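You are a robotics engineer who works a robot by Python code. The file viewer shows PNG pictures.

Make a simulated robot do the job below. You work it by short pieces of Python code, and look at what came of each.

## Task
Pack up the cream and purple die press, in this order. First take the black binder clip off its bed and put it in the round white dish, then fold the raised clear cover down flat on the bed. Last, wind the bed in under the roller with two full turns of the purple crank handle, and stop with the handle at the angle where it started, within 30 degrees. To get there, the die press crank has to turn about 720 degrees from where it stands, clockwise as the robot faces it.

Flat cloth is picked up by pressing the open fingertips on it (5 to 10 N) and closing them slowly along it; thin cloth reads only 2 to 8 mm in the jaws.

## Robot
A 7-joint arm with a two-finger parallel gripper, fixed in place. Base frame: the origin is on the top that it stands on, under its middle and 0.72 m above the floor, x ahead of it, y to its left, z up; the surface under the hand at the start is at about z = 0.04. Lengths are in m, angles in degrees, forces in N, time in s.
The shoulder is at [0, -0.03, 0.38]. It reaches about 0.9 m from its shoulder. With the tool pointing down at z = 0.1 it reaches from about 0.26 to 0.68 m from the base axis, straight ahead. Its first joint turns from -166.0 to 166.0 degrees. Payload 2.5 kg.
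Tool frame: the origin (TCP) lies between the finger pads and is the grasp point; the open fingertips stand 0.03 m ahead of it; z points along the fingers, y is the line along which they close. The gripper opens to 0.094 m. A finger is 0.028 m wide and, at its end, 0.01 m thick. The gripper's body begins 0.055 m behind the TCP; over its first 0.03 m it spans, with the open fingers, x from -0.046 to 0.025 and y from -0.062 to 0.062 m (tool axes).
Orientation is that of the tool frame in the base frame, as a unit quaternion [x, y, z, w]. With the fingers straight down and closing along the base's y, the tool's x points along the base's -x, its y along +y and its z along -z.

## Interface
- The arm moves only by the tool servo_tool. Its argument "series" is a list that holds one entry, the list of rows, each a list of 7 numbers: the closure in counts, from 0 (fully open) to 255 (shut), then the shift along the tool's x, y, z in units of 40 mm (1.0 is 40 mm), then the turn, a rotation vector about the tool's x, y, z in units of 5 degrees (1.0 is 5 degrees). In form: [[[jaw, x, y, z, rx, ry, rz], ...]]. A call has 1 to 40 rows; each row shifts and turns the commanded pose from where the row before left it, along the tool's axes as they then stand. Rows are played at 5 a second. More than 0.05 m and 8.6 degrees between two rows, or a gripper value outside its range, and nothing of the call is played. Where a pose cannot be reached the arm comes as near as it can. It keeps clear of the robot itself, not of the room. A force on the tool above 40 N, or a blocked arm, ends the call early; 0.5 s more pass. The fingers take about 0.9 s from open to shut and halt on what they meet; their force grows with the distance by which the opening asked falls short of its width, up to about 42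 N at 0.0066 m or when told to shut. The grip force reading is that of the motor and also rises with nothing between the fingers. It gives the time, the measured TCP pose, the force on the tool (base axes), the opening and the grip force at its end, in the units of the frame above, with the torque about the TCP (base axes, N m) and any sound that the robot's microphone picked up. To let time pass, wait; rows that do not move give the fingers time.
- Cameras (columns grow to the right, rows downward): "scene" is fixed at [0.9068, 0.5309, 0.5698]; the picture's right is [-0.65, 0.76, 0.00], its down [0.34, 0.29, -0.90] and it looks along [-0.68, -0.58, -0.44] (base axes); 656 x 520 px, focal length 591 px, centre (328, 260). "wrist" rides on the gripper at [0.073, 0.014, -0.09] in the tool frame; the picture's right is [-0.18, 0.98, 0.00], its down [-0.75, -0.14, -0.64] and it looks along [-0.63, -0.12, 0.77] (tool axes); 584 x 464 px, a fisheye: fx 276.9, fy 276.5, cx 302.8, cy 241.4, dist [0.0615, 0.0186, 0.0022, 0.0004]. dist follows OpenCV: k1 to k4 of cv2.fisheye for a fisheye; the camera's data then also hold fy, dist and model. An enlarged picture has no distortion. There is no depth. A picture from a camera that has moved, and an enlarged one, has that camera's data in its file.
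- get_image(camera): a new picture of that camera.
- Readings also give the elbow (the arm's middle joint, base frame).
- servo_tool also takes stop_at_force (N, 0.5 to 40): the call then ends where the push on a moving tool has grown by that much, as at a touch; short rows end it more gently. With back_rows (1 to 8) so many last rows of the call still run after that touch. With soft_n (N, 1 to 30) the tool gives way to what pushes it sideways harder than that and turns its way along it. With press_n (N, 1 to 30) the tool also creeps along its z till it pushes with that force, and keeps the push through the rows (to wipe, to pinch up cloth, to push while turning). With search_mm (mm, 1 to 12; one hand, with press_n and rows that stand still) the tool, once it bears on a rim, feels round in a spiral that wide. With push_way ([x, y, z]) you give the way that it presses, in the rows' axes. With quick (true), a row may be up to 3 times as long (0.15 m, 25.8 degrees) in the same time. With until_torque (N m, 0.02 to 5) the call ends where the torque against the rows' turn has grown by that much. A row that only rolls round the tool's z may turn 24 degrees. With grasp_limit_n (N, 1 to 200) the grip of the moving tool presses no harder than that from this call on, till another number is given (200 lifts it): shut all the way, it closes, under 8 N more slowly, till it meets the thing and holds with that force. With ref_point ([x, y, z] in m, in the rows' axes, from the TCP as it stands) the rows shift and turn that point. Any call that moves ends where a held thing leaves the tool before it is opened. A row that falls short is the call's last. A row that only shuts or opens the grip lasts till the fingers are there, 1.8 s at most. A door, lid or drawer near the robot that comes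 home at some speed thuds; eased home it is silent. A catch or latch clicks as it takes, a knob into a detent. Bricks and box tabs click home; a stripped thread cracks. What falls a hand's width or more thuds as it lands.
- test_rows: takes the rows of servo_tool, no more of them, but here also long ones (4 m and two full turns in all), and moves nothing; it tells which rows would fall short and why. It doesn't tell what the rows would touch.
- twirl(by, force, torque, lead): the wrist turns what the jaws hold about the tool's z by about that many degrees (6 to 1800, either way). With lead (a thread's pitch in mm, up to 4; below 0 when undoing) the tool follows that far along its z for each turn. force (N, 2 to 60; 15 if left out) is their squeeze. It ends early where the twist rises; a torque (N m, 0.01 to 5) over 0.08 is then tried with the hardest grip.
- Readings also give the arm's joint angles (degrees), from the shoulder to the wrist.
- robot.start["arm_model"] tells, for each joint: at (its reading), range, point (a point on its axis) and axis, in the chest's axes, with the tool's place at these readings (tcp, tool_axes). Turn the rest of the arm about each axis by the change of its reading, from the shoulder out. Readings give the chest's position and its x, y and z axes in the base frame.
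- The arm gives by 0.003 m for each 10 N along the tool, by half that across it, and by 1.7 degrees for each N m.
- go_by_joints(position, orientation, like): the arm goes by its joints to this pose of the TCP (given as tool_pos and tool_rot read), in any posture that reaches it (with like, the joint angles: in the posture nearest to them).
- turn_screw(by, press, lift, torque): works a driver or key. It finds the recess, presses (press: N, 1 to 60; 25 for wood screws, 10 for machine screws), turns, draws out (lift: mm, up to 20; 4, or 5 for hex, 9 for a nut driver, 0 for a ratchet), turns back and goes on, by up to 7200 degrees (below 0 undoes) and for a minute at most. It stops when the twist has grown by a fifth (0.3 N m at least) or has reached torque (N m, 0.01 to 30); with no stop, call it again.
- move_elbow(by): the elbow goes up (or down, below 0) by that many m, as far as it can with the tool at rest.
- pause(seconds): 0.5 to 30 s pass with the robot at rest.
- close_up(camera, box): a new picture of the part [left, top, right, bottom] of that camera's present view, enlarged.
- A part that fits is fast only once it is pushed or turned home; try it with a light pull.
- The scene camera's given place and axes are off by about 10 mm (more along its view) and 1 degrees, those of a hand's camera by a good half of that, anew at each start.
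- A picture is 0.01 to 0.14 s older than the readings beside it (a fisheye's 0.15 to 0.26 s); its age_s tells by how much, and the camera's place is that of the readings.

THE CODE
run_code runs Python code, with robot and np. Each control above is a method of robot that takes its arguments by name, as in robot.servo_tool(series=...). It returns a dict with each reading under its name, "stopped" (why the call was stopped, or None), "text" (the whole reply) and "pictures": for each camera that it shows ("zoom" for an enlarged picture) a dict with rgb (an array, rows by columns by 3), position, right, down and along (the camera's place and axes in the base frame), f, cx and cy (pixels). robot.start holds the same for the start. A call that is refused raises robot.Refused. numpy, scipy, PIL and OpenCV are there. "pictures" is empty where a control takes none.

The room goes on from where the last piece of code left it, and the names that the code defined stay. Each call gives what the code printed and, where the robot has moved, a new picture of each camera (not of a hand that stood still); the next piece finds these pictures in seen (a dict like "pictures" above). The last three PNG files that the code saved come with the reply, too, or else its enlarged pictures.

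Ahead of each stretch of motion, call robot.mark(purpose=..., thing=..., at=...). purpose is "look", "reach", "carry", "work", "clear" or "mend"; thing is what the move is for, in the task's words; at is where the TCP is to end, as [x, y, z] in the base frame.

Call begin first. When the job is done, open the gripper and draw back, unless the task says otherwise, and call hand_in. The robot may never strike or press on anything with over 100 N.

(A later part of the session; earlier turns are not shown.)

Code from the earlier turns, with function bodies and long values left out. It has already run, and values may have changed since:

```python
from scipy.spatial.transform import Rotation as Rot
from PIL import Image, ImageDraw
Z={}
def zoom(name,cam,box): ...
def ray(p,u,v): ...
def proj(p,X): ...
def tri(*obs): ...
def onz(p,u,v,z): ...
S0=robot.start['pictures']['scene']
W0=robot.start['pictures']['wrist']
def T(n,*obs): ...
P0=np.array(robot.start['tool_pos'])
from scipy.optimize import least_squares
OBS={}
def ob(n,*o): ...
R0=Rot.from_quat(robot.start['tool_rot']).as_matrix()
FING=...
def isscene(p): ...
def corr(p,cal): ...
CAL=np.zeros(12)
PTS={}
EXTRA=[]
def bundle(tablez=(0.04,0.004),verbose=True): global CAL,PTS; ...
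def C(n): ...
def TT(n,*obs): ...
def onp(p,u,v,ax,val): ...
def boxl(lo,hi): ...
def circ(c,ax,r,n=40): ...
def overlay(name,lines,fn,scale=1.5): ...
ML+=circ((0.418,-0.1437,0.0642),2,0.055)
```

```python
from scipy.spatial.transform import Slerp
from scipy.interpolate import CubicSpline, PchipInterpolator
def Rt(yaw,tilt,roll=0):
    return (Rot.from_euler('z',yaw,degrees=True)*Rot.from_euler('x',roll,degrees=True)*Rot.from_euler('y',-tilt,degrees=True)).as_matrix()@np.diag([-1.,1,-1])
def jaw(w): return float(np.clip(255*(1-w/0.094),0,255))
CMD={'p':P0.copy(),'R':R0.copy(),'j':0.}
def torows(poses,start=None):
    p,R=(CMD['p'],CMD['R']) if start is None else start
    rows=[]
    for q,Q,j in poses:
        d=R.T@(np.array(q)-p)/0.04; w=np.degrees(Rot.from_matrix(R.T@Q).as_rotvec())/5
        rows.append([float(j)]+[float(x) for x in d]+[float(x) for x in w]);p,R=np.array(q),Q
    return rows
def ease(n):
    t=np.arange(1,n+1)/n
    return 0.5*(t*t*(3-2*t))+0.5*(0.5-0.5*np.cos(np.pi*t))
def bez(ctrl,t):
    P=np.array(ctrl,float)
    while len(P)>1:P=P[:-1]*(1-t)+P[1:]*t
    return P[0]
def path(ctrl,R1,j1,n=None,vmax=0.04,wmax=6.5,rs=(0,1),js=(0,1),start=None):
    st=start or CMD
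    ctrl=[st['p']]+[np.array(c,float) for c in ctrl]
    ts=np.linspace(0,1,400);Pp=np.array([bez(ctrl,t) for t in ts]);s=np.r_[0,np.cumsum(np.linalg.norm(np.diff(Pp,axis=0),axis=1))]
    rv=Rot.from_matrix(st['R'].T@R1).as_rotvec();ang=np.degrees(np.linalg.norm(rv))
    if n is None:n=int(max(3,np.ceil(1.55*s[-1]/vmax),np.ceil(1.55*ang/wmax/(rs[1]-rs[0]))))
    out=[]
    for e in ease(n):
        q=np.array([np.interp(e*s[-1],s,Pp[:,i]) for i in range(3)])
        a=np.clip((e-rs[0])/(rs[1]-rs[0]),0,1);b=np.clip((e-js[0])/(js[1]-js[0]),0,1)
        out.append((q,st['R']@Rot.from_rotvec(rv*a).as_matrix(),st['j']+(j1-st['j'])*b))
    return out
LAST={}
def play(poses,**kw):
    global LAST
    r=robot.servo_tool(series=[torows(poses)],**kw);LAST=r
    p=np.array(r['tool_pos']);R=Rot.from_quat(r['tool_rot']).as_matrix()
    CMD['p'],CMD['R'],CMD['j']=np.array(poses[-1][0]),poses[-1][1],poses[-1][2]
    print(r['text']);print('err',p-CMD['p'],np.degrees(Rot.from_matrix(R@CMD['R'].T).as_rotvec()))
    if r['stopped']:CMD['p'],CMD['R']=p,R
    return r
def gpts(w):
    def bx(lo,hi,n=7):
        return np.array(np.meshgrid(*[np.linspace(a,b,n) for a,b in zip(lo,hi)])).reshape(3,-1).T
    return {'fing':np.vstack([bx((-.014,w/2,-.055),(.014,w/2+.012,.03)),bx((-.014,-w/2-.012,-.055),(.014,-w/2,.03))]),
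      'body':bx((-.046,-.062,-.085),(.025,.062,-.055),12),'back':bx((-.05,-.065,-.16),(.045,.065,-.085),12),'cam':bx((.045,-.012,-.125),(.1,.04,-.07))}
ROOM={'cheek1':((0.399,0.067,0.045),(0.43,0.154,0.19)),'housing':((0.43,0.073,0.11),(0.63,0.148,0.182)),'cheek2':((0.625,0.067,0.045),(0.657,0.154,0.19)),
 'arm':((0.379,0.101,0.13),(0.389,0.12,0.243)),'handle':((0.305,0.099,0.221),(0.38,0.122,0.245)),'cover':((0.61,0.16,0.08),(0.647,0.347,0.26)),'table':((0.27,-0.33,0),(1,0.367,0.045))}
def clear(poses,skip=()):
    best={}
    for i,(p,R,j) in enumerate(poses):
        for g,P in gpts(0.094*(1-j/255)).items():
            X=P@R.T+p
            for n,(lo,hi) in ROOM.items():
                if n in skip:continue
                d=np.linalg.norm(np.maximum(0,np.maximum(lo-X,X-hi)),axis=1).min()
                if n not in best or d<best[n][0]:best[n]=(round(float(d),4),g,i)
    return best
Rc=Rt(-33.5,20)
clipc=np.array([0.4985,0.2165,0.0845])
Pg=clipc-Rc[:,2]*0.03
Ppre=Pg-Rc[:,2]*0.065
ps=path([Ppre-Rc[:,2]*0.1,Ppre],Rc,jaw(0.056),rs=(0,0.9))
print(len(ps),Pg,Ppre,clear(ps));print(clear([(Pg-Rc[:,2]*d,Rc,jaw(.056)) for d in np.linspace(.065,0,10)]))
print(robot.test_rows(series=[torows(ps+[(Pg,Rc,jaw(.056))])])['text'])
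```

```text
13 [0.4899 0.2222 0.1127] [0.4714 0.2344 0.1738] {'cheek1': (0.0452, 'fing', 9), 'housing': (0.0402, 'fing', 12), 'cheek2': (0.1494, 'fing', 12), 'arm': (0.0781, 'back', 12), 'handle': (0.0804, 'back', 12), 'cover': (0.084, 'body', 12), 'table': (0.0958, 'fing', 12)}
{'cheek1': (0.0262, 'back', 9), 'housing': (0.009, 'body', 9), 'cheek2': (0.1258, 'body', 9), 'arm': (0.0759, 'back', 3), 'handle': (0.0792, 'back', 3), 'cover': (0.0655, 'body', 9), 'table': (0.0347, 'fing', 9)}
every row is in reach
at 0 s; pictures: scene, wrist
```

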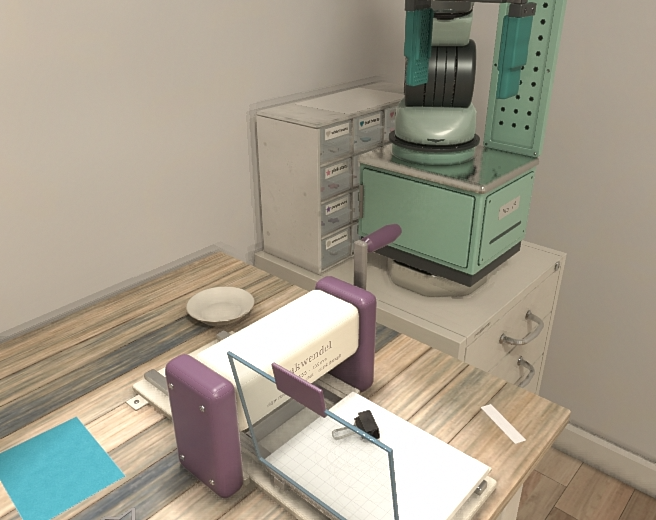

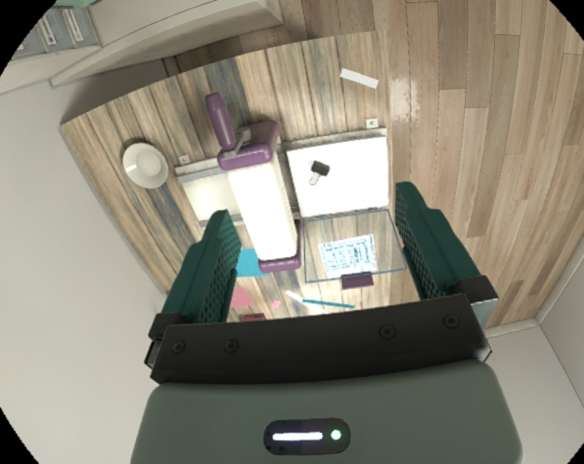

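```python
robot.mark(purpose='reach',thing='black binder clip',at=Pg.tolist())
r=play(ps)
POSE={}
def snap(tag):
    POSE[tag]=(np.array(LAST['tool_pos']),Rot.from_quat(LAST['tool_rot']).as_matrix(),LAST['opening'])
    Z['W'+tag]=robot.get_image(camera='wrist')['pictures']['wrist']
    Z['S'+tag]=robot.get_image(camera='scene')['pictures']['scene']
snap('1')
```

```text
t: 3.3
tool_pos: [0.471, 0.236, 0.1733]
tool_rot: [0.284, 0.943, -0.052, 0.165]
wrist_force: [1.1, 1.0, 0.9]
ft_torque: [0.01, 0.0, -0.01]
opening: 0.0559
grip_force: 0.0
joint angles: [-48.1, 47.7, -16.4, 97.1, -13.7, 30.6, 82.6]
elbow: [0.2083, 0.1841, 0.5978]
joints allow a turn about the tool's z of: [150.0, -290.0]
chest position: [0.0001, -0.0004, 0.3809]
chest axes: [[1.0, 0.0, 0.0], [0.0, 1.0, 0.0], [0.0, 0.0, 1.0]]
err [-0.0004  0.0016 -0.0005] [-0.1663  0.2005 -0.0651]
at 3 s; pictures: scene, wrist
```

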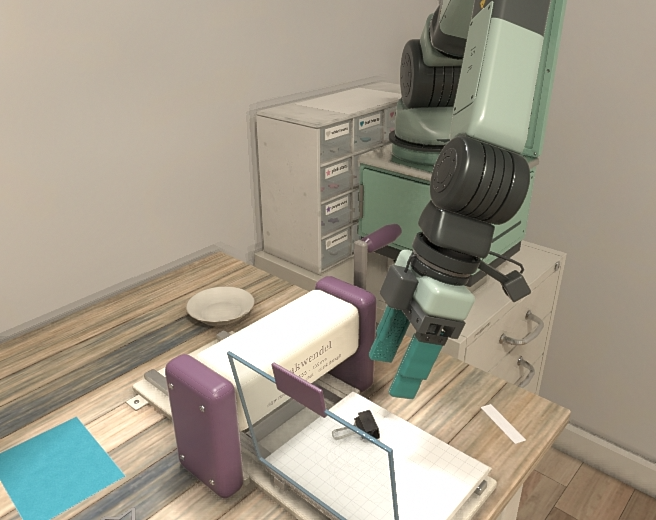

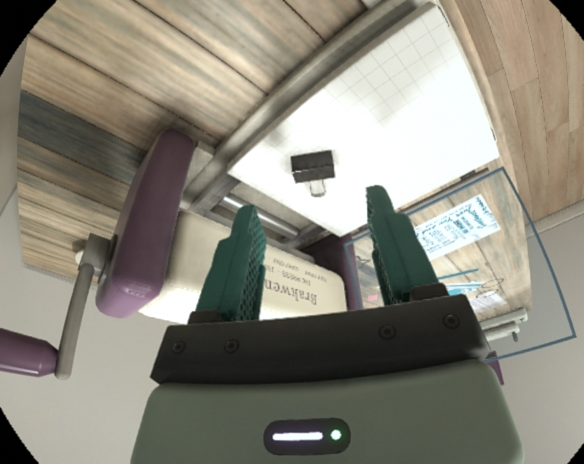

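```python
zoom('w1_clip','wrist',[215,115,365,265])
zoom('w1_crank','wrist',[0,215,180,395])
zoom('s1_fing','scene',[330,270,500,405])
```

```text
w1_clip {'f': 994.8, 'cx': 343.8, 'cy': 496.0, 'rgb': (584, 584, 3)}
w1_crank {'f': 445.2, 'cx': 792.9, 'cy': 121.3, 'rgb': (584, 584, 3)}
s1_fing {'f': 2276.8, 'cx': -7.1, 'cy': -38.5, 'rgb': (520, 656, 3)}
at 3 s; pictures: 030_zoom.png, 031_zoom.png, 032_zoom.png
```

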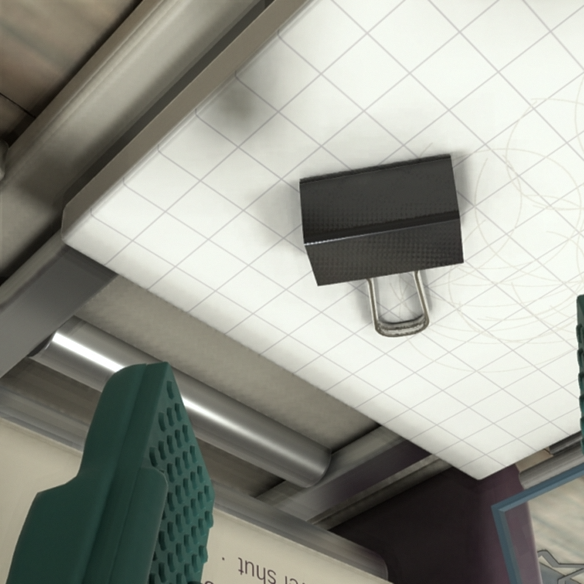

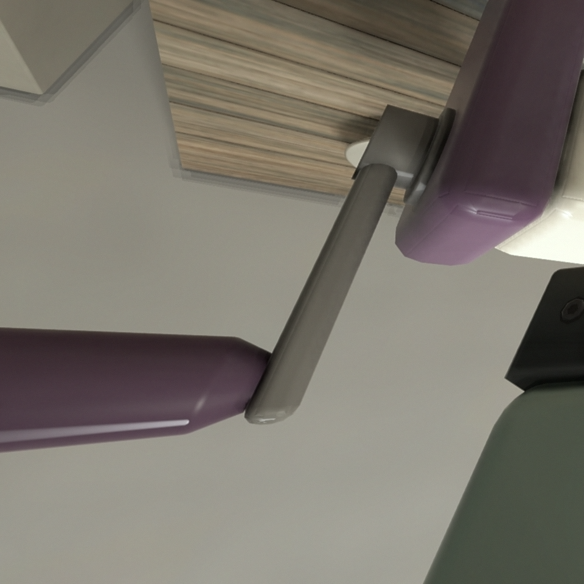

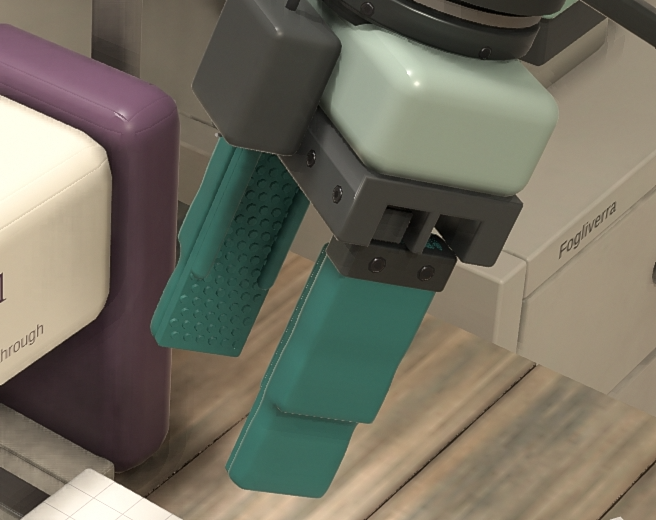

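```python
zoom('w1_cov','wrist',[420,130,584,370])
zoom('w1_bed','wrist',[385,0,485,100])
zoom('w1_hinge','wrist',[325,160,425,280])
```

```text
w1_cov {'f': 459.3, 'cx': -155.0, 'cy': 268.0, 'rgb': (584, 584, 3)}
w1_bed {'f': 832.1, 'cx': -241.5, 'cy': 1053.3, 'rgb': (584, 584, 3)}
w1_hinge {'f': 1250.9, 'cx': -57.2, 'cy': 398.3, 'rgb': (584, 584, 3)}
at 3 s; pictures: 033_zoom.png, 034_zoom.png, 035_zoom.png
```

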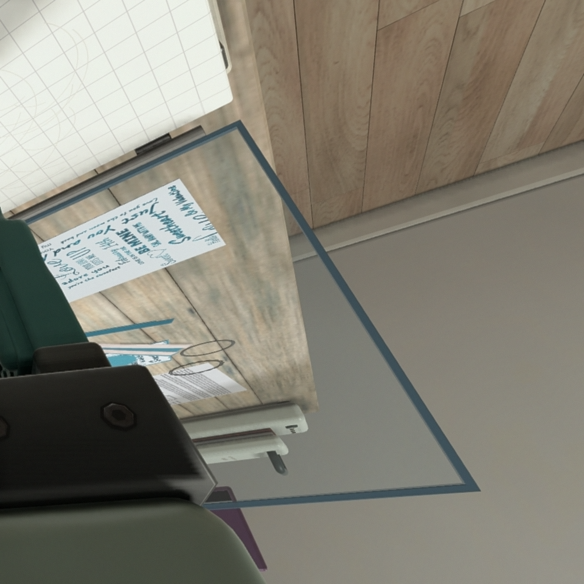

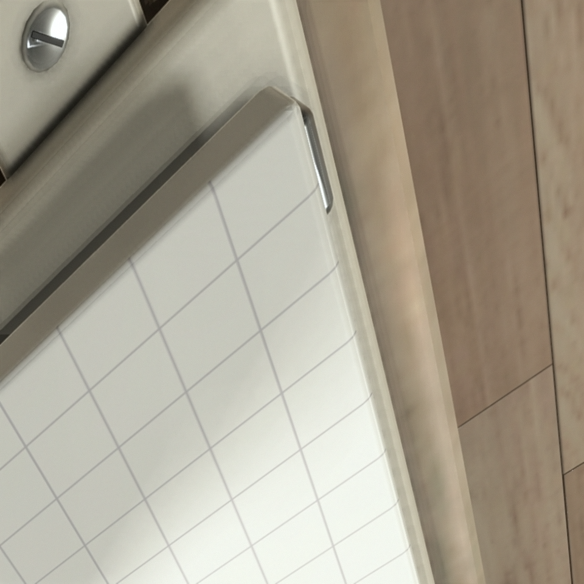

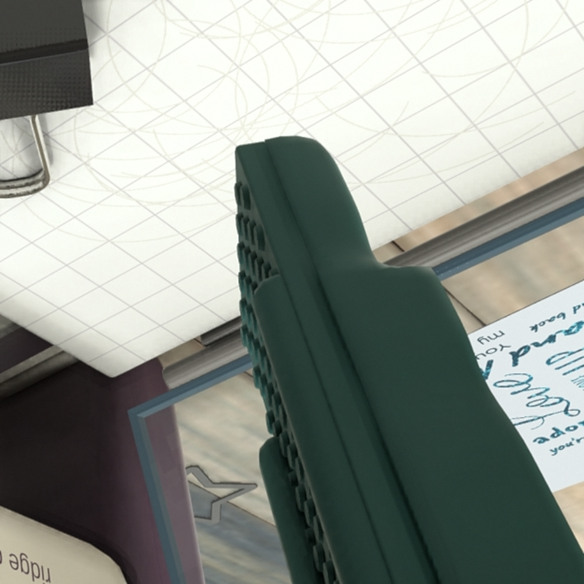

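```python
ob('clipA',('w1_clip',304,243));ob('clipB',('w1_clip',459,218));ob('clipC',('w1_clip',451,154))
ob('clipD',('w_clip',254,197),('w1_clip',300,179))
ob('clipE',('s_clip',284,197),('w1_clip',318,285));ob('clipF',('s_clip',334,311),('w1_clip',464,262))
ob('bed1',('w1_clip',63,241));ob('bed2',('w1_bed',301,101))
ob('bed3',('w1_hinge',112,377),('w_cover',66,171));ob('bed4',('w1_cov',233,100),('w_cover',430,117))
ob('cov_t2',('w1_cov',474,487));ob('cov_b1',('w1_hinge',134,414));ob('cov_b2',('w1_cov',239,124),('w_cover',429,133))
ob('armtop',('w1_crank',272,415))
ob('screw',('w1_bed',45,37),('w_tc2',275,514))
ob('T_c1x',('s_tc1',277,198),('w_tc1',211,307));del OBS['T_c1x']
p1,R1,o1=POSE['1']
FING+=[('w1_clip',p1,R1,(1,-1),o1/2,167,362),('w1_hinge',p1,R1,(1,1),o1/2,236,146),('s1_fing',p1,R1,(1,-1),o1/2,240,357),('s1_fing',p1,R1,(-1,-1),o1/2,161,347)]
EXTRA.append(lambda P,cam:[(P['bed3'][2]-P['bed2'][2])/.0007,(P['bed4'][2]-P['bed2'][2])/.0007])
bundle()
```

```text
cost 40.82769380517945 scene [-0.0075  0.0136 -0.0002] [-0.7781 -1.2794 -0.3719] wrist [-0.0067 -0.0063 -0.0168] [ 0.3055 -0.0171 -0.3699] tz,fw,fl [0.0387 0.0138 0.0303]
cov_t1 [0.6443 0.162  0.2338] sd [0.0008 0.0011 0.001 ] [('s_cover', [1.0, 1.0]), ('w_cover', [-1.0, 1.0])]
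cov_t2 [0.6436 0.3468 0.2334] sd [0.0011 0.0009 0.001 ] [('s_cover', [0.0, 0.0]), ('w_cover', [1.0, 0.0]), ('w1_cov', [-1.0, 1.0])]
cov_b1 [0.6174 0.1632 0.0815] sd [0.0008 0.0009 0.001 ] [('s_cover', [-1.0, -2.0]), ('w_cover', [-0.0, -1.0]), ('w1_hinge', [1.0, -1.0])]
tab1 [0.6488 0.2271 0.256 ] sd [0.0008 0.001  0.0011] [('s_cover', [-0.0, -0.0]), ('w_cover', [0.0, -0.0])]
tab2 [0.6479 0.2816 0.2573] sd [0.0009 0.001  0.0011] [('s_cover', [-0.0, -0.0]), ('w_cover', [0.0, -0.0])]
bed1 [0.4586 0.1602 0.0718] sd [0.0007 0.0007 0.0012] [('s_clip', [1.0, 0.0]), ('w_clip', [0.0, 4.0]), ('w1_clip', [-1.0, -1.0])]
bed2 [0.458  0.3491 0.0716] sd [0.001  0.0006 0.0012] [('s_bed', [1.0, 2.0]), ('w0', [1.0, -2.0]), ('w1_bed', [-0.0, 0.0])]
clipA [0.4859 0.2083 0.0885] sd [0.0007 0.0006 0.0011] [('s_clip', [1.0, -1.0]), ('w_clip', [0.0, 2.0]), ('w1_clip', [-1.0, -1.0])]
clipB [0.5037 0.2348 0.0885] sd [0.0008 0.0006 0.0011] [('s_clip', [-2.0, -3.0]), ('w_clip', [-0.0, 1.0]), ('w1_clip', [0.0, -1.0])]
clipC [0.5021 0.2363 0.0728] sd [0.0008 0.0006 0.0012] [('s_clip', [2.0, 1.0]), ('w_clip', [-1.0, -0.0]), ('w1_clip', [0.0, 0.0])]
armtop [0.386  0.1095 0.2367] sd [0.0005 0.0006 0.0011] [('s_crank', [-1.0, 3.0]), ('w_crank', [0.0, -1.0]), ('w1_crank', [0.0, 1.0])]
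T_p1 [0.3423 0.2793 0.0388] sd [0.001  0.0009 0.0015] [('s_tc2', [-0.0, 0.0]), ('w_tc2', [0.0, -0.0])]
T_p2 [0.3284 0.2864 0.0389] sd [0.001  0.0009 0.0015] [('s_tc2', [-1.0, 1.0]), ('w_tc2', [0.0, -1.0])]
T_p3 [0.3588 0.3488 0.0388] sd [0.0012 0.0008 0.0015] [('s_tc2', [-1.0, 0.0]), ('w_tc2', [0.0, -0.0])]
T_p4 [0.373  0.3422 0.0389] sd [0.0011 0.0008 0.0015] [('s_tc2', [-0.0, 1.0]), ('w_tc2', [-0.0, -1.0])]
T_c2 [0.2708 0.3682 0.0385] sd [0.0012 0.001  0.0015] [('s_tc2', [-1.0, -1.0]), ('w_tc2', [1.0, 0.0])]
T_e1 [0.2716 0.2812 0.0386] sd [0.001  0.001  0.0015] [('s_tc2', [0.0, -1.0]), ('w_tc2', [0.0, 0.0])]
T_c1 [ 0.2726 -0.3335  0.0388] sd [0.0016 0.0025 0.0015] [('s_tc1', [1.0, 2.0]), ('w_tc1', [-0.0, 0.0])]
T_e2 [ 0.2725 -0.2469  0.0386] sd [0.0014 0.0022 0.0015] [('s_tc1', [1.0, -1.0]), ('w_tc1', [-0.0, 0.0])]
T_e3 [ 0.2725 -0.1891  0.0388] sd [0.0012 0.002  0.0015] [('s_tc1', [-1.0, -0.0]), ('w_tc1', [0.0, -0.0])]
clipD [0.4844 0.2099 0.0726] sd [0.0009 0.0008 0.0015] [('w_clip', [-1.0, -2.0]), ('w1_clip', [1.0, 1.0])]
clipE [0.4986 0.2001 0.0868] sd [0.0007 0.0007 0.0011] [('s_clip', [0.0, 0.0]), ('w1_clip', [-0.0, 0.0])]
clipF [0.5164 0.2266 0.0867] sd [0.0008 0.0007 0.0011] [('s_clip', [-0.0, -0.0]), ('w1_clip', [0.0, -0.0])]
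bed3 [0.6146 0.1594 0.0707] sd [0.0013 0.0011 0.0013] [('w1_hinge', [-1.0, 2.0]), ('w_cover', [4.0, -1.0])]
bed4 [0.6137 0.3494 0.0713] sd [0.0016 0.0009 0.0013] [('w1_cov', [1.0, 1.0]), ('w_cover', [-0.0, -1.0])]
cov_b2 [0.617  0.3468 0.0818] sd [0.0022 0.001  0.0022] [('w1_cov', [-0.0, 0.0]), ('w_cover', [0.0, 0.0])]
screw [0.4365 0.3289 0.045 ] sd [0.0029 0.001  0.009 ] [('w1_bed', [0.0, 0.0]), ('w_tc2', [-0.0, -1.0])]
[('s_fing', [3.0, -8.0]), ('s_fing', [2.0, -5.0]), ('s_fing', [-5.0, -6.0]), ('w_fL', [0.0, -7.0]), ('w_fL', [2.0, 0.0]), ('w_fR', [1.0, -5.0]), ('w_fR', [-1.0, -6.0]), ('w1_clip', [22.0, -1.0]), ('w1_hinge', [-26.0, 10.0]), ('s1_fing', [2.0, -0.0]), ('s1_fing', [-0.0, -2.0])]
at 3 s; pictures: none, as the robot has not moved
```

```python
def fingl(p,R,w):
    L=boxl((-.014,w/2,0),(.014,w/2+.01,.03))+boxl((-.014,-w/2-.01,0),(.014,-w/2,.03))
    return [[p+R@np.array(a),p+R@np.array(b)] for a,b in L]
zoom('w1_f','wrist',[190,130,430,370])
overlay('w1_f',fingl(p1,R1,o1),'a.png');overlay('s1_fing',fingl(p1,R1,o1),'b.png');overlay('s_fing',fingl(P0,R0,.094),'c.png')
```

```text
w1_f {'f': 600.4, 'cx': 272.3, 'cy': 268.6, 'rgb': (584, 584, 3)}
at 3 s; pictures: a.png, b.png, c.png
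```

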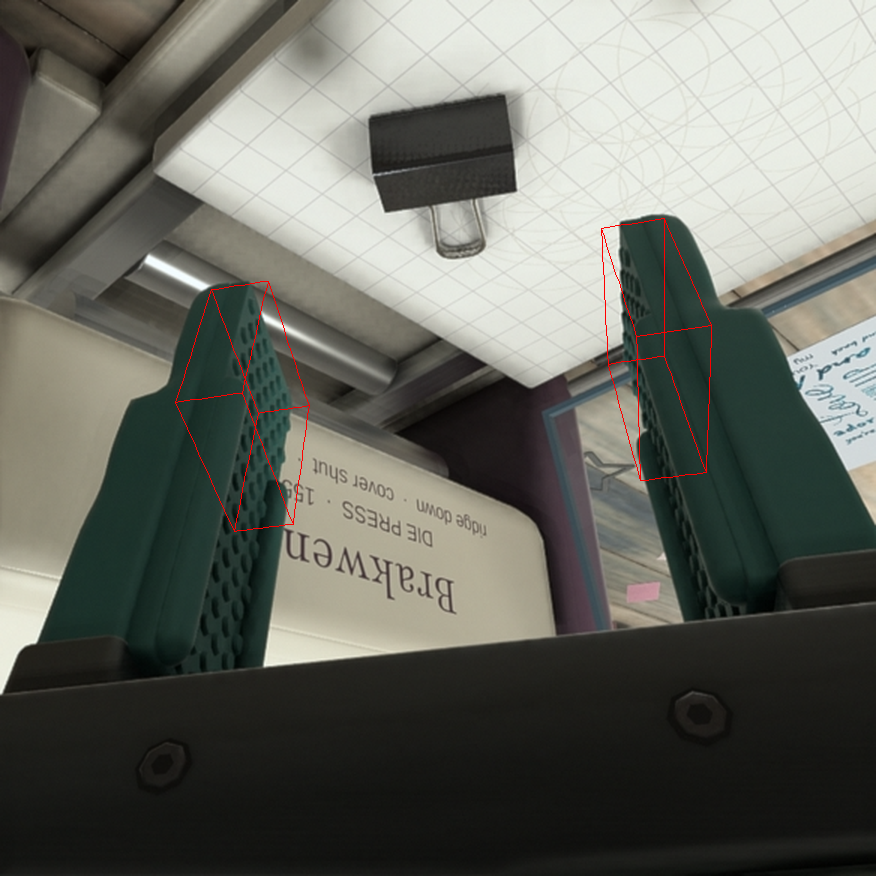

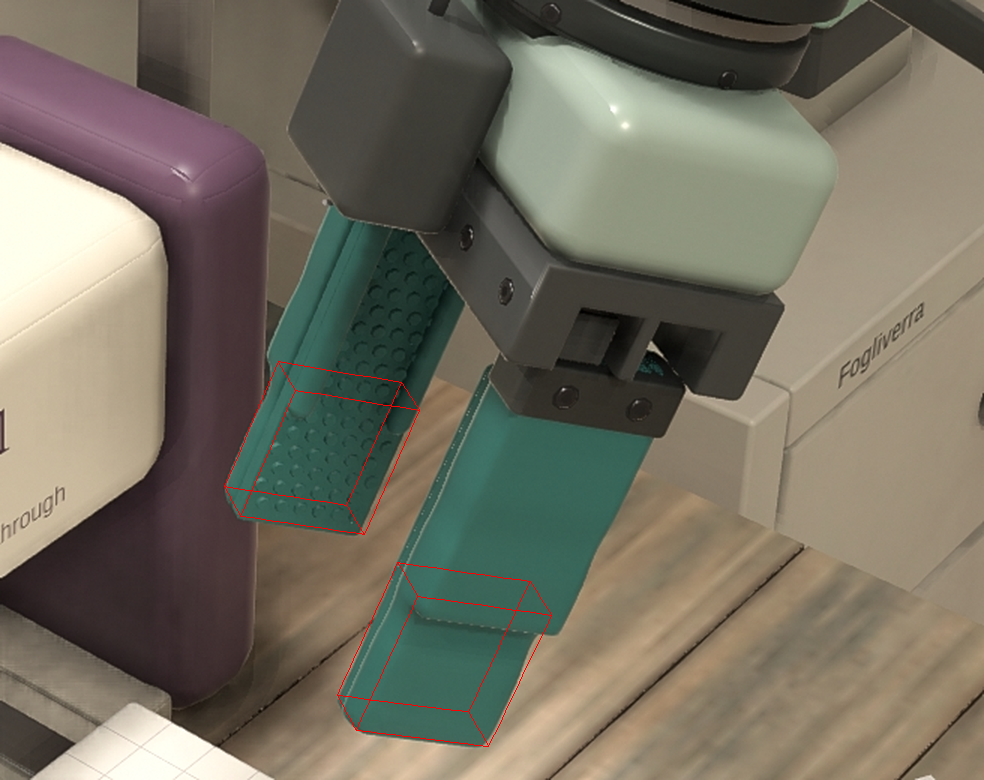

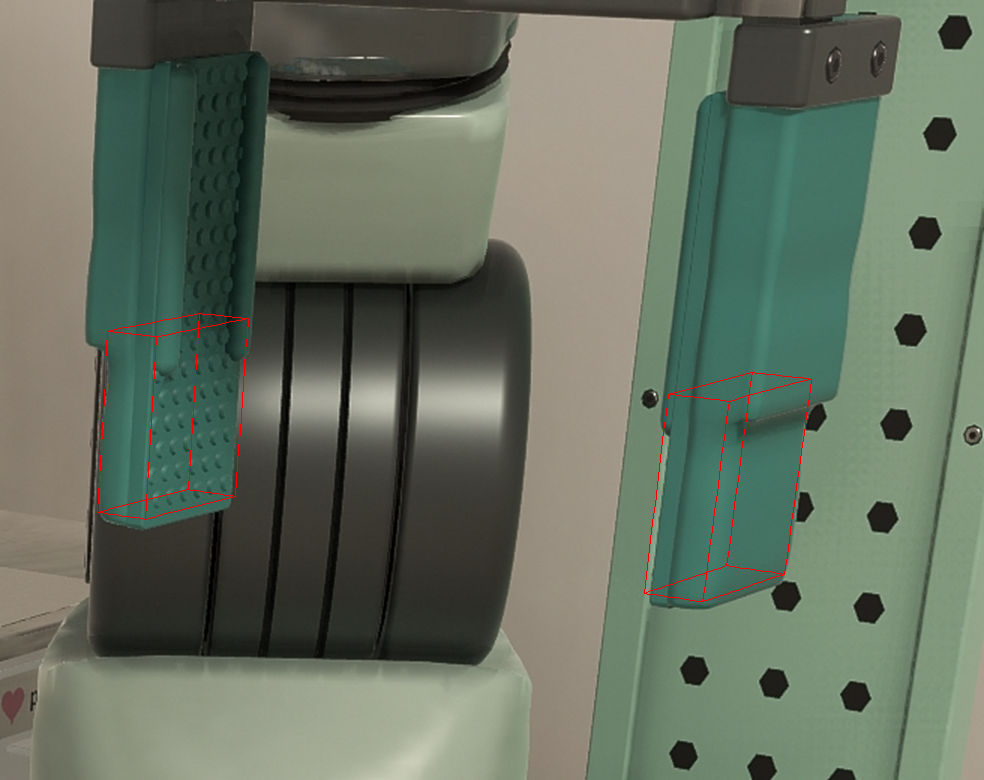

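```python
def bundle(tablez=(0.04,0.004),verbose=True):
    global CAL,PTS
    names=list(OBS)
    X0=[PTS[n] if n in PTS else tri(*[(corr(Z[a],CAL),u,v) for a,u,v in OBS[n]])[0] for n in names]
    x0=np.concatenate([CAL,[0.04,0.012,0.03,0.001],np.ravel(X0)])
    def f(x,lab=None):
        cal=x[:12];tz,fw,fl,fo=x[12:16];P=dict(zip(names,x[16:].reshape(-1,3)))
        Cc={}
        def cam(a):
            if a not in Cc:Cc[a]=corr(Z[a],cal)
            return Cc[a]
        r=[]
        r+=list(cal[:3]/[.01,.01,.015])+list(cal[3:6]/np.radians(1))+list(cal[6:9]/[.006,.006,.01])+list(cal[9:12]/np.radians(.6))
        r+=[(tz-tablez[0])/tablez[1],(fw-.013)/.002,(fl-.03)/.001,(fo-.001)/.002]
        for n in names:
            for a,u,v in OBS[n]:
                s=max(1.5,Z[a]['f']/1200)
                e=(proj(cam(a),P[n])-[u,v])/s; r+=list(e)
                if lab is not None: lab.append((n,a,e*s))
            if n.startswith('T_'): r.append((P[n][2]-tz)/.0005)
        for a,p,R,(sx,sy),h,u,v in FING:
            X=p+R@[sx*fw,sy*(h+fo),fl]
            s=4 if a[0]=='s' else 10
            e=(proj(cam(a),X)-[u,v])/s; r+=list(e)
            if lab is not None: lab.append(('fing',a,e*s))
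        for g in EXTRA: r+=list(np.ravel(g(P,cam)))
        return np.array(r)
    s=least_squares(f,x0,x_scale=0.01,loss='soft_l1',f_scale=2)
    CAL=s.x[:12];PTS=dict(zip(names,s.x[16:].reshape(-1,3)))
    lab=[];f(s.x,lab)
    print('cost',s.cost,'scene',CAL[:3],np.degrees(CAL[3:6]),'wrist',CAL[6:9],np.degrees(CAL[9:12]),'tz,fw,fl,fo',s.x[12:16])
    if verbose:
        for i,n in enumerate(names): print(n,PTS[n],[ (a,np.round(e,0).tolist()) for m,a,e in lab if m==n])
        print([(a,np.round(e,0).tolist()) for m,a,e in lab if m=='fing'])
bundle()
TT('handle end',('s_crank',452,92),('w_crank',143,72))
TT('handle root',('s_crank',305,168),('w_crank',247,366))
TT('dish rim c',('s_dish',305,223),('w_dish',267,267))
TT('dish bottom c',('s_dish',306,262),('w_dish',288,259))
TT('hub face',('w_crank',308,285),('w1_crank',371,142))
```

```text
cost 30.34417296571376 scene [-0.006   0.0136 -0.0009] [-0.7129 -1.4067 -0.4976] wrist [-0.007  -0.0056 -0.0178] [ 0.3513  0.0628 -0.5086] tz,fw,fl,fo [0.0397 0.0136 0.0303 0.0011]
cov_t1 [0.6443 0.1626 0.2345] [('s_cover', [1.0, 1.0]), ('w_cover', [-1.0, 1.0])]
cov_t2 [0.6431 0.3476 0.2341] [('s_cover', [1.0, 0.0]), ('w_cover', [1.0, 0.0]), ('w1_cov', [-1.0, 1.0])]
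cov_b1 [0.6172 0.1637 0.0822] [('s_cover', [-1.0, -2.0]), ('w_cover', [-0.0, -1.0]), ('w1_hinge', [1.0, -1.0])]
tab1 [0.6486 0.2278 0.2566] [('s_cover', [-0.0, -0.0]), ('w_cover', [0.0, -0.0])]
tab2 [0.6476 0.2823 0.2579] [('s_cover', [-0.0, -0.0]), ('w_cover', [0.0, -0.0])]
bed1 [0.4582 0.1603 0.0726] [('s_clip', [1.0, -0.0]), ('w_clip', [-0.0, 4.0]), ('w1_clip', [-1.0, -1.0])]
bed2 [0.4571 0.3494 0.0724] [('s_bed', [1.0, 3.0]), ('w0', [1.0, -2.0]), ('w1_bed', [-1.0, 0.0])]
clipA [0.4855 0.2085 0.0893] [('s_clip', [1.0, -1.0]), ('w_clip', [0.0, 2.0]), ('w1_clip', [-1.0, -1.0])]
clipB [0.5033 0.2351 0.0893] [('s_clip', [-2.0, -3.0]), ('w_clip', [-0.0, 1.0]), ('w1_clip', [0.0, -1.0])]
clipC [0.5016 0.2365 0.0736] [('s_clip', [2.0, 1.0]), ('w_clip', [-1.0, -0.0]), ('w1_clip', [0.0, 0.0])]
armtop [0.3858 0.1093 0.2378] [('s_crank', [-1.0, 2.0]), ('w_crank', [-0.0, -1.0]), ('w1_crank', [0.0, 1.0])]
T_p1 [0.3416 0.2791 0.0397] [('s_tc2', [-0.0, 0.0]), ('w_tc2', [0.0, -0.0])]
T_p2 [0.3276 0.2861 0.0398] [('s_tc2', [-1.0, 1.0]), ('w_tc2', [0.0, -0.0])]
T_p3 [0.3578 0.3486 0.0398] [('s_tc2', [-1.0, 0.0]), ('w_tc2', [0.0, -0.0])]
T_p4 [0.3721 0.3421 0.0399] [('s_tc2', [-0.0, 1.0]), ('w_tc2', [-0.0, -0.0])]
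T_c2 [0.2697 0.3678 0.0395] [('s_tc2', [-1.0, -1.0]), ('w_tc2', [1.0, 0.0])]
T_e1 [0.2707 0.2807 0.0396] [('s_tc2', [0.0, -1.0]), ('w_tc2', [0.0, 0.0])]
T_c1 [ 0.2735 -0.3345  0.0398] [('s_tc1', [1.0, 2.0]), ('w_tc1', [-0.0, 0.0])]
T_e2 [ 0.2732 -0.2477  0.0396] [('s_tc1', [1.0, -1.0]), ('w_tc1', [-0.0, 0.0])]
T_e3 [ 0.273  -0.1899  0.0397] [('s_tc1', [-1.0, -0.0]), ('w_tc1', [0.0, -0.0])]
clipD [0.484  0.21   0.0734] [('w_clip', [-1.0, -2.0]), ('w1_clip', [1.0, 1.0])]
clipE [0.4982 0.2003 0.0875] [('s_clip', [0.0, 0.0]), ('w1_clip', [-0.0, 0.0])]
clipF [0.5159 0.2269 0.0874] [('s_clip', [-0.0, -0.0]), ('w1_clip', [0.0, -0.0])]
bed3 [0.6142 0.16   0.0714] [('w1_hinge', [-1.0, 2.0]), ('w_cover', [4.0, -1.0])]
bed4 [0.6128 0.35   0.0721] [('w1_cov', [1.0, 1.0]), ('w_cover', [-0.0, -1.0])]
cov_b2 [0.6163 0.3475 0.0824] [('w1_cov', [-0.0, 0.0]), ('w_cover', [1.0, 0.0])]
screw [0.4359 0.3292 0.0446] [('w1_bed', [0.0, 0.0]), ('w_tc2', [-0.0, -1.0])]
[('s_fing', [-0.0, -4.0]), ('s_fing', [-1.0, -1.0]), ('s_fing', [-1.0, -1.0]), ('w_fL', [-4.0, -9.0]), ('w_fL', [-4.0, -5.0]), ('w_fR', [8.0, -6.0]), ('w_fR', [5.0, -11.0]), ('w1_clip', [18.0, -1.0]), ('w1_hinge', [-17.0, 8.0]), ('s1_fing', [-1.0, 1.0]), ('s1_fing', [-2.0, -1.0])]
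handle end [0.3083 0.1091 0.2302] [0. 0.]
handle root [0.3775 0.1094 0.231 ] [0.0006 0.0006]
dish rim c [ 0.4221 -0.1475  0.0597] [0.001 0.001]
dish bottom c [ 0.4243 -0.1456  0.0465] [0.0013 0.0013]
hub face [0.3794 0.1109 0.1568] [0. 0.]
at 3 s; pictures: none, as the robot has not moved
```

```python
ROOM['table']=((0.27,-0.33,0),(1,0.367,0.04))
Pg=np.array([0.5005,0.2175,0.0797])-Rc[:,2]*0.03
ps=path([Pg],Rc,jaw(0.05),n=7)
print(Pg,clear(ps))
robot.mark(purpose='reach',thing='black binder clip',at=Pg.tolist())
r=play(ps)
if not r['stopped']:
    r=play([(Pg,Rc,255)],grasp_limit_n=15)
snap('2')
zoom('w2','wrist',[220,130,400,310]);zoom('s2','scene',[300,340,450,460])
```

```text
[0.4919 0.2232 0.1079] {'cheek1': (0.0271, 'back', 6), 'housing': (0.01, 'body', 6), 'cheek2': (0.1247, 'body', 6), 'arm': (0.0765, 'back', 1), 'handle': (0.0797, 'back', 1), 'cover': (0.0635, 'body', 6), 'table': (0.0349, 'fing', 6)}
t: 5.0
tool_pos: [0.4923, 0.2239, 0.107]
tool_rot: [0.284, 0.943, -0.053, 0.165]
wrist_force: [0.5, -0.4, -0.5]
ft_torque: [0.01, -0.05, 0.02]
opening: 0.0509
grip_force: 0.1
joint angles: [-45.2, 56.7, -16.1, 93.0, -13.1, 25.3, 82.1]
elbow: [0.2356, 0.1957, 0.5513]
joints allow a turn about the tool's z of: [150.0, -290.0]
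chest position: [0.0001, -0.0004, 0.3809]
chest axes: [[1.0, 0.0, 0.0], [0.0, 1.0, 0.0], [0.0, 0.0, 1.0]]
err [ 0.0004  0.0007 -0.0009] [-0.2744  0.233  -0.0841]
t: 6.9
tool_pos: [0.4909, 0.2246, 0.1074]
tool_rot: [0.284, 0.943, -0.05, 0.167]
wrist_force: [0.6, 0.6, 0.2]
mean force: [0.14, -0.09, 0.17]
ft_torque: [0.01, 0.01, -0.05]
opening: 0.0312
grip_force: 12.2
joint angles: [-45.4, 56.6, -16.2, 93.5, -13.1, 24.6, 82.3]
elbow: [0.2385, 0.1928, 0.5535]
joints allow a turn about the tool's z of: [150.0, -290.0]
chest position: [0.0001, -0.0004, 0.3809]
chest axes: [[1.0, 0.0, 0.0], [0.0, 1.0, 0.0], [0.0, 0.0, 1.0]]
err [-0.001   0.0014 -0.0005] [-0.0152 -0.0807 -0.0155]
w2 {'f': 833.1, 'cx': 267.0, 'cy': 364.9, 'rgb': (584, 584, 3)}
s2 {'f': 2561.4, 'cx': 124.3, 'cy': -346.7, 'rgb': (520, 656, 3)}
at 7 s; pictures: scene, wrist, 041_zoom.png, 042_zoom.png
```

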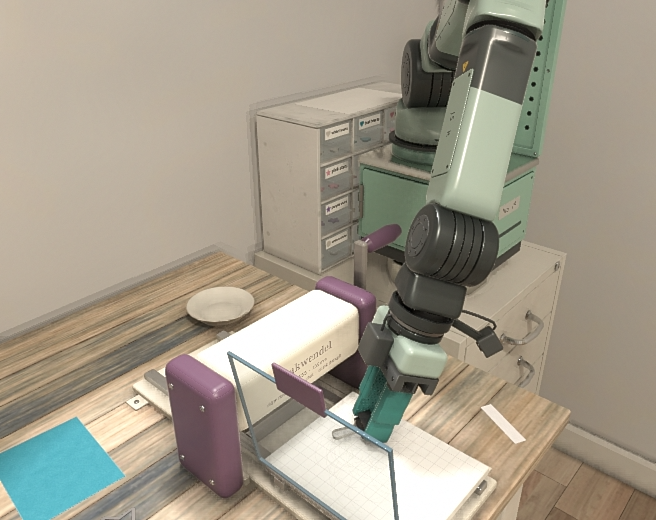

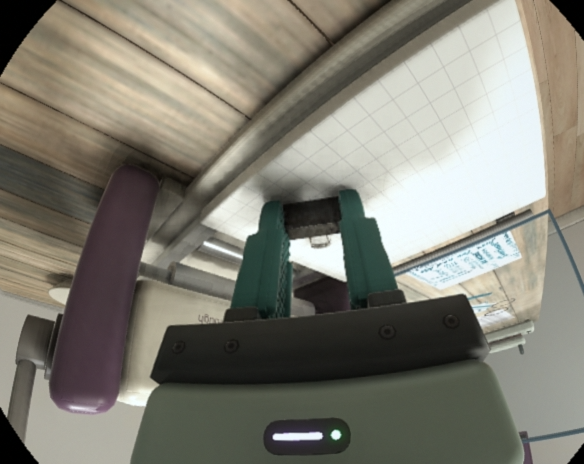

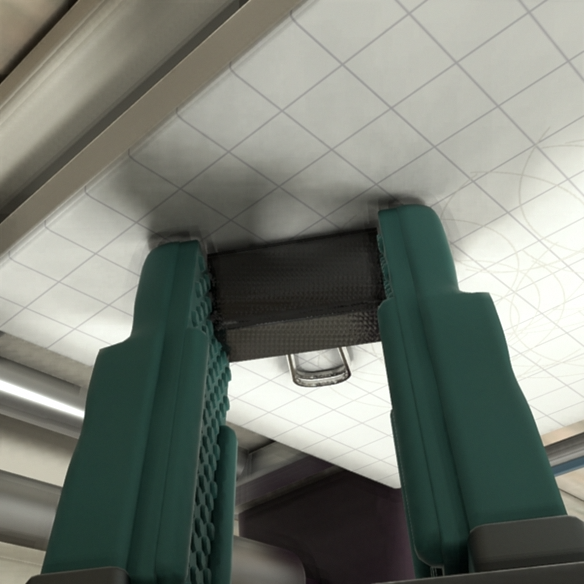

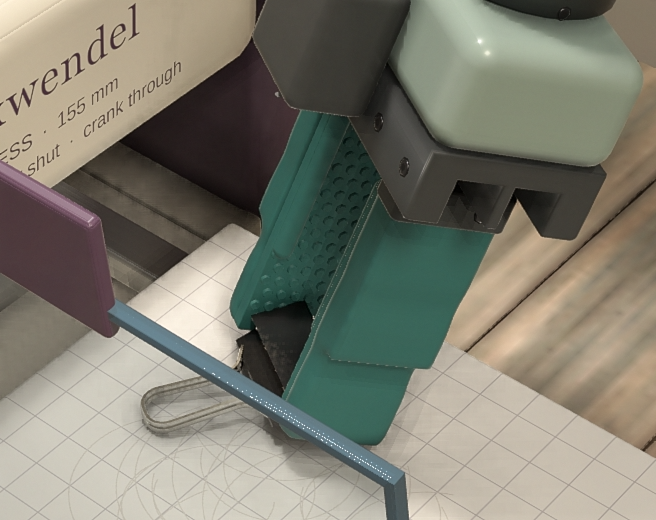

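```python
wd=np.array([np.cos(np.radians(-33.5)),np.sin(np.radians(-33.5)),0])
offs=Pg-np.array([0.500,0.2184,0.072])
Pd=np.array([0.423,-0.147,0.045])-wd*0.007+offs
Pd_pre=Pd+[0,0,0.05]
ps=path([Pg-Rc[:,2]*0.2,[0.49,0.22,0.36],[0.46,-0.10,0.33],Pd+[0,0,0.17],Pd_pre],Rc,255,vmax=0.042)
print(len(ps),Pd,clear(ps));print(np.array([p for p,_,_ in ps]))
# the clip's wire end
for p,R,j in ps[:16]: print(p-offs+wd*0.04,end=' ')
print(robot.test_rows(series=[torows(ps)])['text'])
```

```text
24 [ 0.4091 -0.1384  0.0809] {'cheek1': (0.0276, 'back', 0), 'housing': (0.0105, 'body', 0), 'cheek2': (0.1257, 'body', 0), 'arm': (0.0708, 'fing', 10), 'handle': (0.0781, 'fing', 10), 'cover': (0.0643, 'body', 0), 'table': (0.0377, 'fing', 0)}
[[ 0.4911  0.2237  0.1107]
 [ 0.4887  0.2253  0.1188]
 [ 0.4851  0.2276  0.1321]
 [ 0.4806  0.2302  0.1502]
 [ 0.4758  0.2322  0.173 ]
 [ 0.4712  0.232   0.2001]
 [ 0.4675  0.2266  0.2303]
 [ 0.4653  0.2116  0.2606]
 [ 0.4641  0.1849  0.2851]
 [ 0.463   0.15    0.3006]
 [ 0.4611  0.1113  0.3081]
 [ 0.4581  0.0713  0.3092]
 [ 0.4538  0.0315  0.3051]
 [ 0.4484 -0.0066  0.2965]
 [ 0.442  -0.0421  0.2835]
 [ 0.4348 -0.0734  0.2664]
 [ 0.4274 -0.0991  0.2454]
 [ 0.4207 -0.1178  0.2217]
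 [ 0.4153 -0.1292  0.1974]
 [ 0.4118 -0.1351  0.175 ]
 [ 0.41   -0.1374  0.1564]
 [ 0.4093 -0.1382  0.1424]
 [ 0.4091 -0.1384  0.1338]
 [ 0.4091 -0.1384  0.1309]]
[0.5325 0.1969 0.0748] [0.5301 0.1984 0.0829] [0.5265 0.2008 0.0962] [0.522  0.2034 0.1143] [0.5172 0.2054 0.1372] [0.5126 0.2052 0.1642] [0.5089 0.1998 0.1944] [0.5067 0.1847 0.2247] [0.5055 0.158  0.2492] [0.5044 0.1232 0.2647] [0.5025 0.0844 0.2722] [0.4995 0.0444 0.2733] [0.4952 0.0047 0.2693] [ 0.4898 -0.0335  0.2606] [ 0.4834 -0.0689  0.2476] [ 0.4762 -0.1002  0.2305] every row is in reach
at 7 s; pictures: scene, wrist
```

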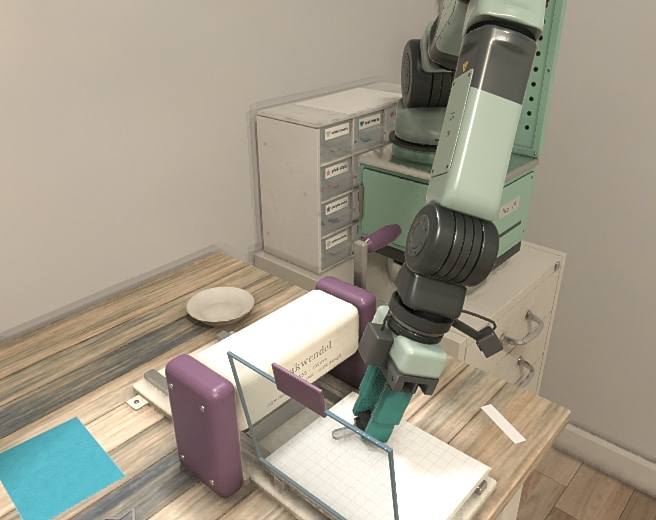

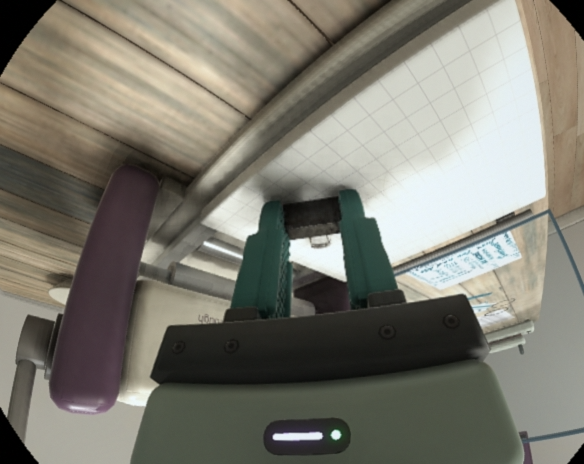

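```python
robot.mark(purpose='carry',thing='black binder clip',at=Pd.tolist())
r=play(ps)
snap('3')
zoom('w3','wrist',[200,80,430,310]);zoom('s3','scene',[160,230,300,341])
```

```text
t: 12.0
tool_pos: [0.4092, -0.1362, 0.1305]
tool_rot: [0.284, 0.943, -0.05, 0.167]
wrist_force: [0.0, -0.3, -1.0]
ft_torque: [0.02, -0.02, 0.02]
opening: 0.0312
grip_force: 12.1
joint angles: [-2.6, 41.5, -15.7, 129.9, -11.7, -8.8, 37.8]
elbow: [0.2707, -0.026, 0.6271]
joints allow a turn about the tool's z of: [270.0, -310.0]
chest position: [0.0001, -0.0004, 0.3809]
chest axes: [[1.0, 0.0, 0.0], [0.0, 1.0, 0.0], [0.0, 0.0, 1.0]]
err [ 0.0001  0.0022 -0.0004] [-0.0152 -0.0807 -0.0155]
w3 {'f': 605.7, 'cx': 257.7, 'cy': 417.9, 'rgb': (584, 584, 3)}
s3 {'f': 2769.1, 'cx': 787.1, 'cy': 140.5, 'rgb': (520, 656, 3)}
at 12 s; pictures: scene, wrist, 049_zoom.png, 050_zoom.png
```

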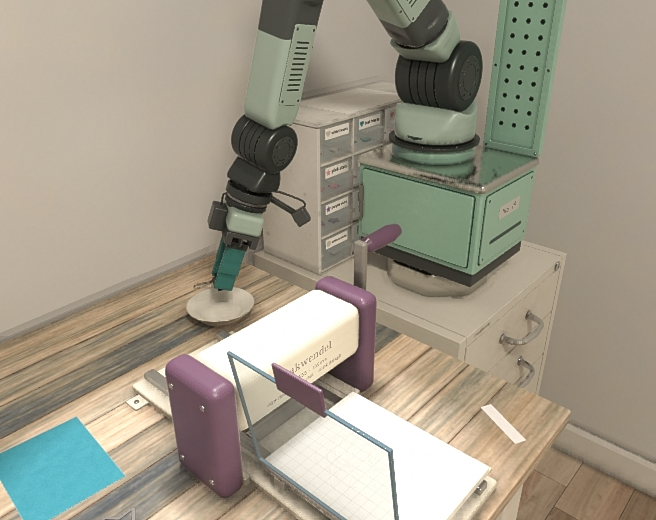

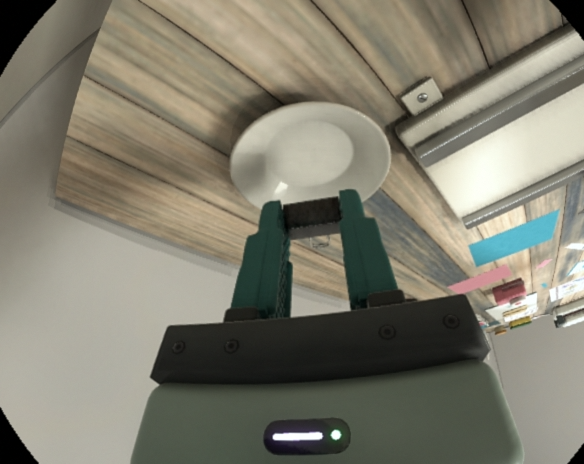

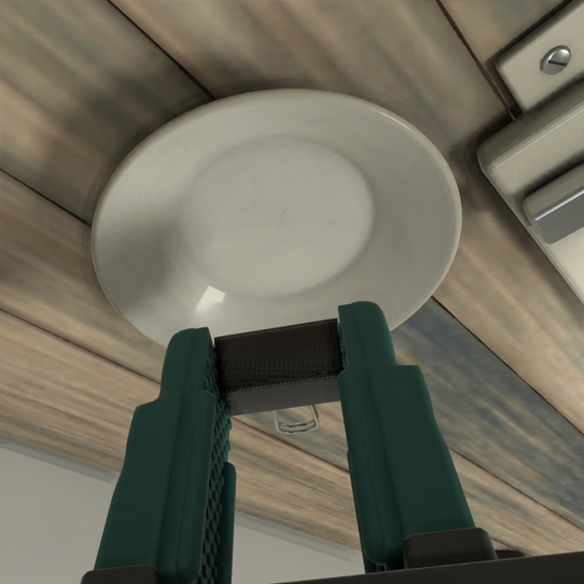

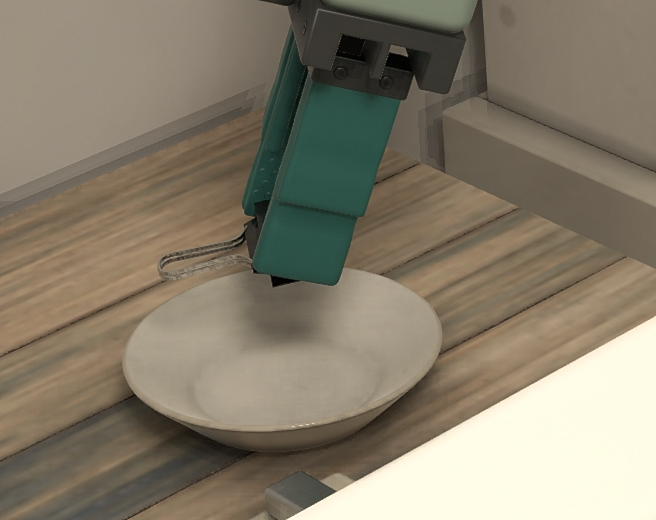

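```python
rim={'w3':[(91,235),(290,89),(462,215),(130,148),(420,133),(432,296),(130,315)],
     's_dish':[(132,243),(330,134),(477,208),(280,313),(200,160),(420,273)],
     'w_dish':[(138,222),(215,153),(396,305),(320,381),(200,330),(330,205)]}
def fitc(obs,x0):
    def f(x):
        r=[]
        for a,L in obs.items():
            p=C(a)
            for u,v in L: r.append(np.linalg.norm(onz(p,u,v,x[2])[:2]-x[:2])-x[3])
        return np.array(r)
    s=least_squares(f,x0);print(s.x,s.fun*1000);return s.x
dish=fitc(rim,[.423,-.147,.06,.055])
print(onz(C('w3'),277,208,0.044),[onz(C('w3'),u,v,0.045) for u,v in[(180,220),(375,205),(278,135),(275,297)]])
overlay('w3',circ(dish[:3],2,dish[3])+circ((dish[0],dish[1],0.044),2,0.031),'a.png')
```

```text
[ 0.4231 -0.1455  0.0632  0.0539] [ 0.8394  1.6334 -0.3571  2.3003  0.6031 -1.4964 -3.0387  1.1636  1.0088
 -0.1154  1.1413  2.367  -2.2705 -0.7371 -0.7703  2.2286  0.7757 -2.4619
 -2.8137]
[ 0.4188 -0.1405  0.044 ] [array([ 0.3999, -0.1639,  0.045 ]), array([ 0.439 , -0.1182,  0.045 ]), array([ 0.4   , -0.1235,  0.045 ]), array([ 0.4474, -0.1671,  0.045 ])]
at 12 s; pictures: a.png
```

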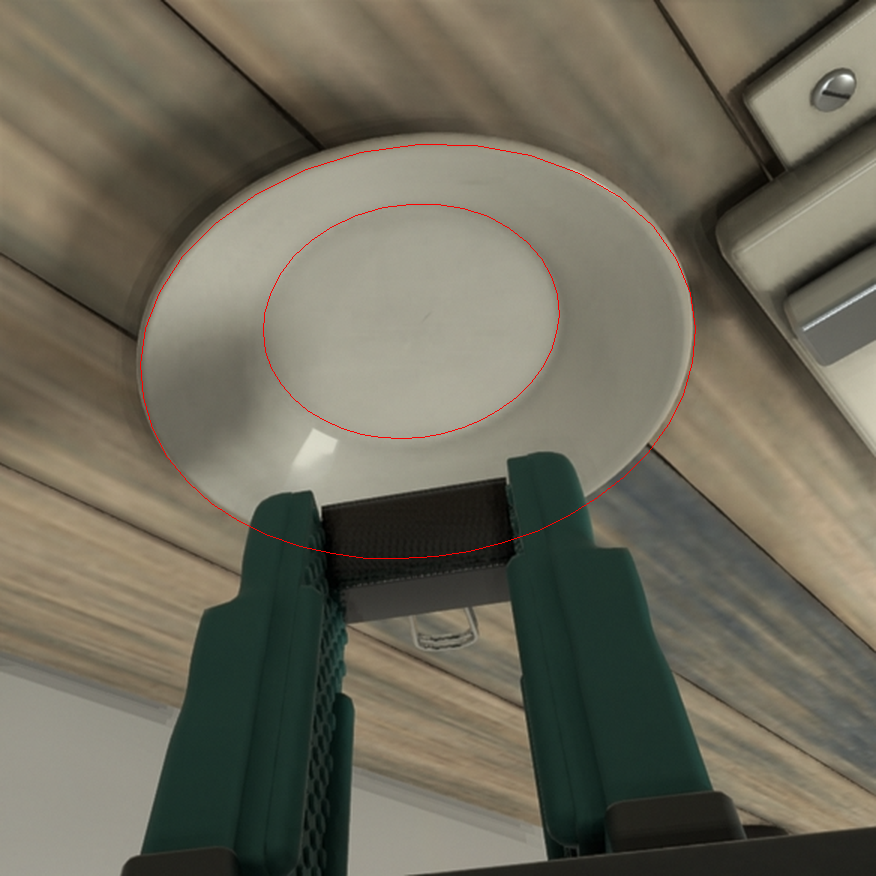

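```python
Pd=np.array([0.4225,-0.1450,0.0445])-wd*0.003+offs
robot.mark(purpose='carry',thing='black binder clip',at=Pd.tolist())
ps=path([Pd],Rc,255,n=8)
r=play(ps,stop_at_force=3)
snap('4')
zoom('w4','wrist',[180,110,440,340]);zoom('s4','scene',[160,240,300,351])
```

```text
t: 14.8
tool_pos: [0.4111, -0.1385, 0.0866]
tool_rot: [0.284, 0.943, -0.05, 0.167]
wrist_force: [-0.6, -0.7, -0.6]
ft_torque: [0.01, 0.01, 0.02]
opening: 0.0312
grip_force: 12.3
joint angles: [-3.2, 49.2, -16.3, 127.7, -12.7, -14.0, 40.8]
elbow: [0.3012, -0.0231, 0.5937]
joints allow a turn about the tool's z of: [270.0, -310.0]
chest position: [0.0001, -0.0004, 0.3809]
chest axes: [[1.0, 0.0, 0.0], [0.0, 1.0, 0.0], [0.0, 0.0, 1.0]]
stopped in row 8: the force on the tool changed by as much as was asked; the commanded pose now lies on the row's line, as far along as the tool got
err [-0.0008  0.0001  0.0062] [-0.0152 -0.0807 -0.0155]
w4 {'f': 547.4, 'cx': 273.4, 'cy': 332.1, 'rgb': (584, 584, 3)}
s4 {'f': 2769.1, 'cx': 787.1, 'cy': 93.7, 'rgb': (520, 656, 3)}
at 15 s; pictures: scene, wrist, 055_zoom.png, 056_zoom.png
```

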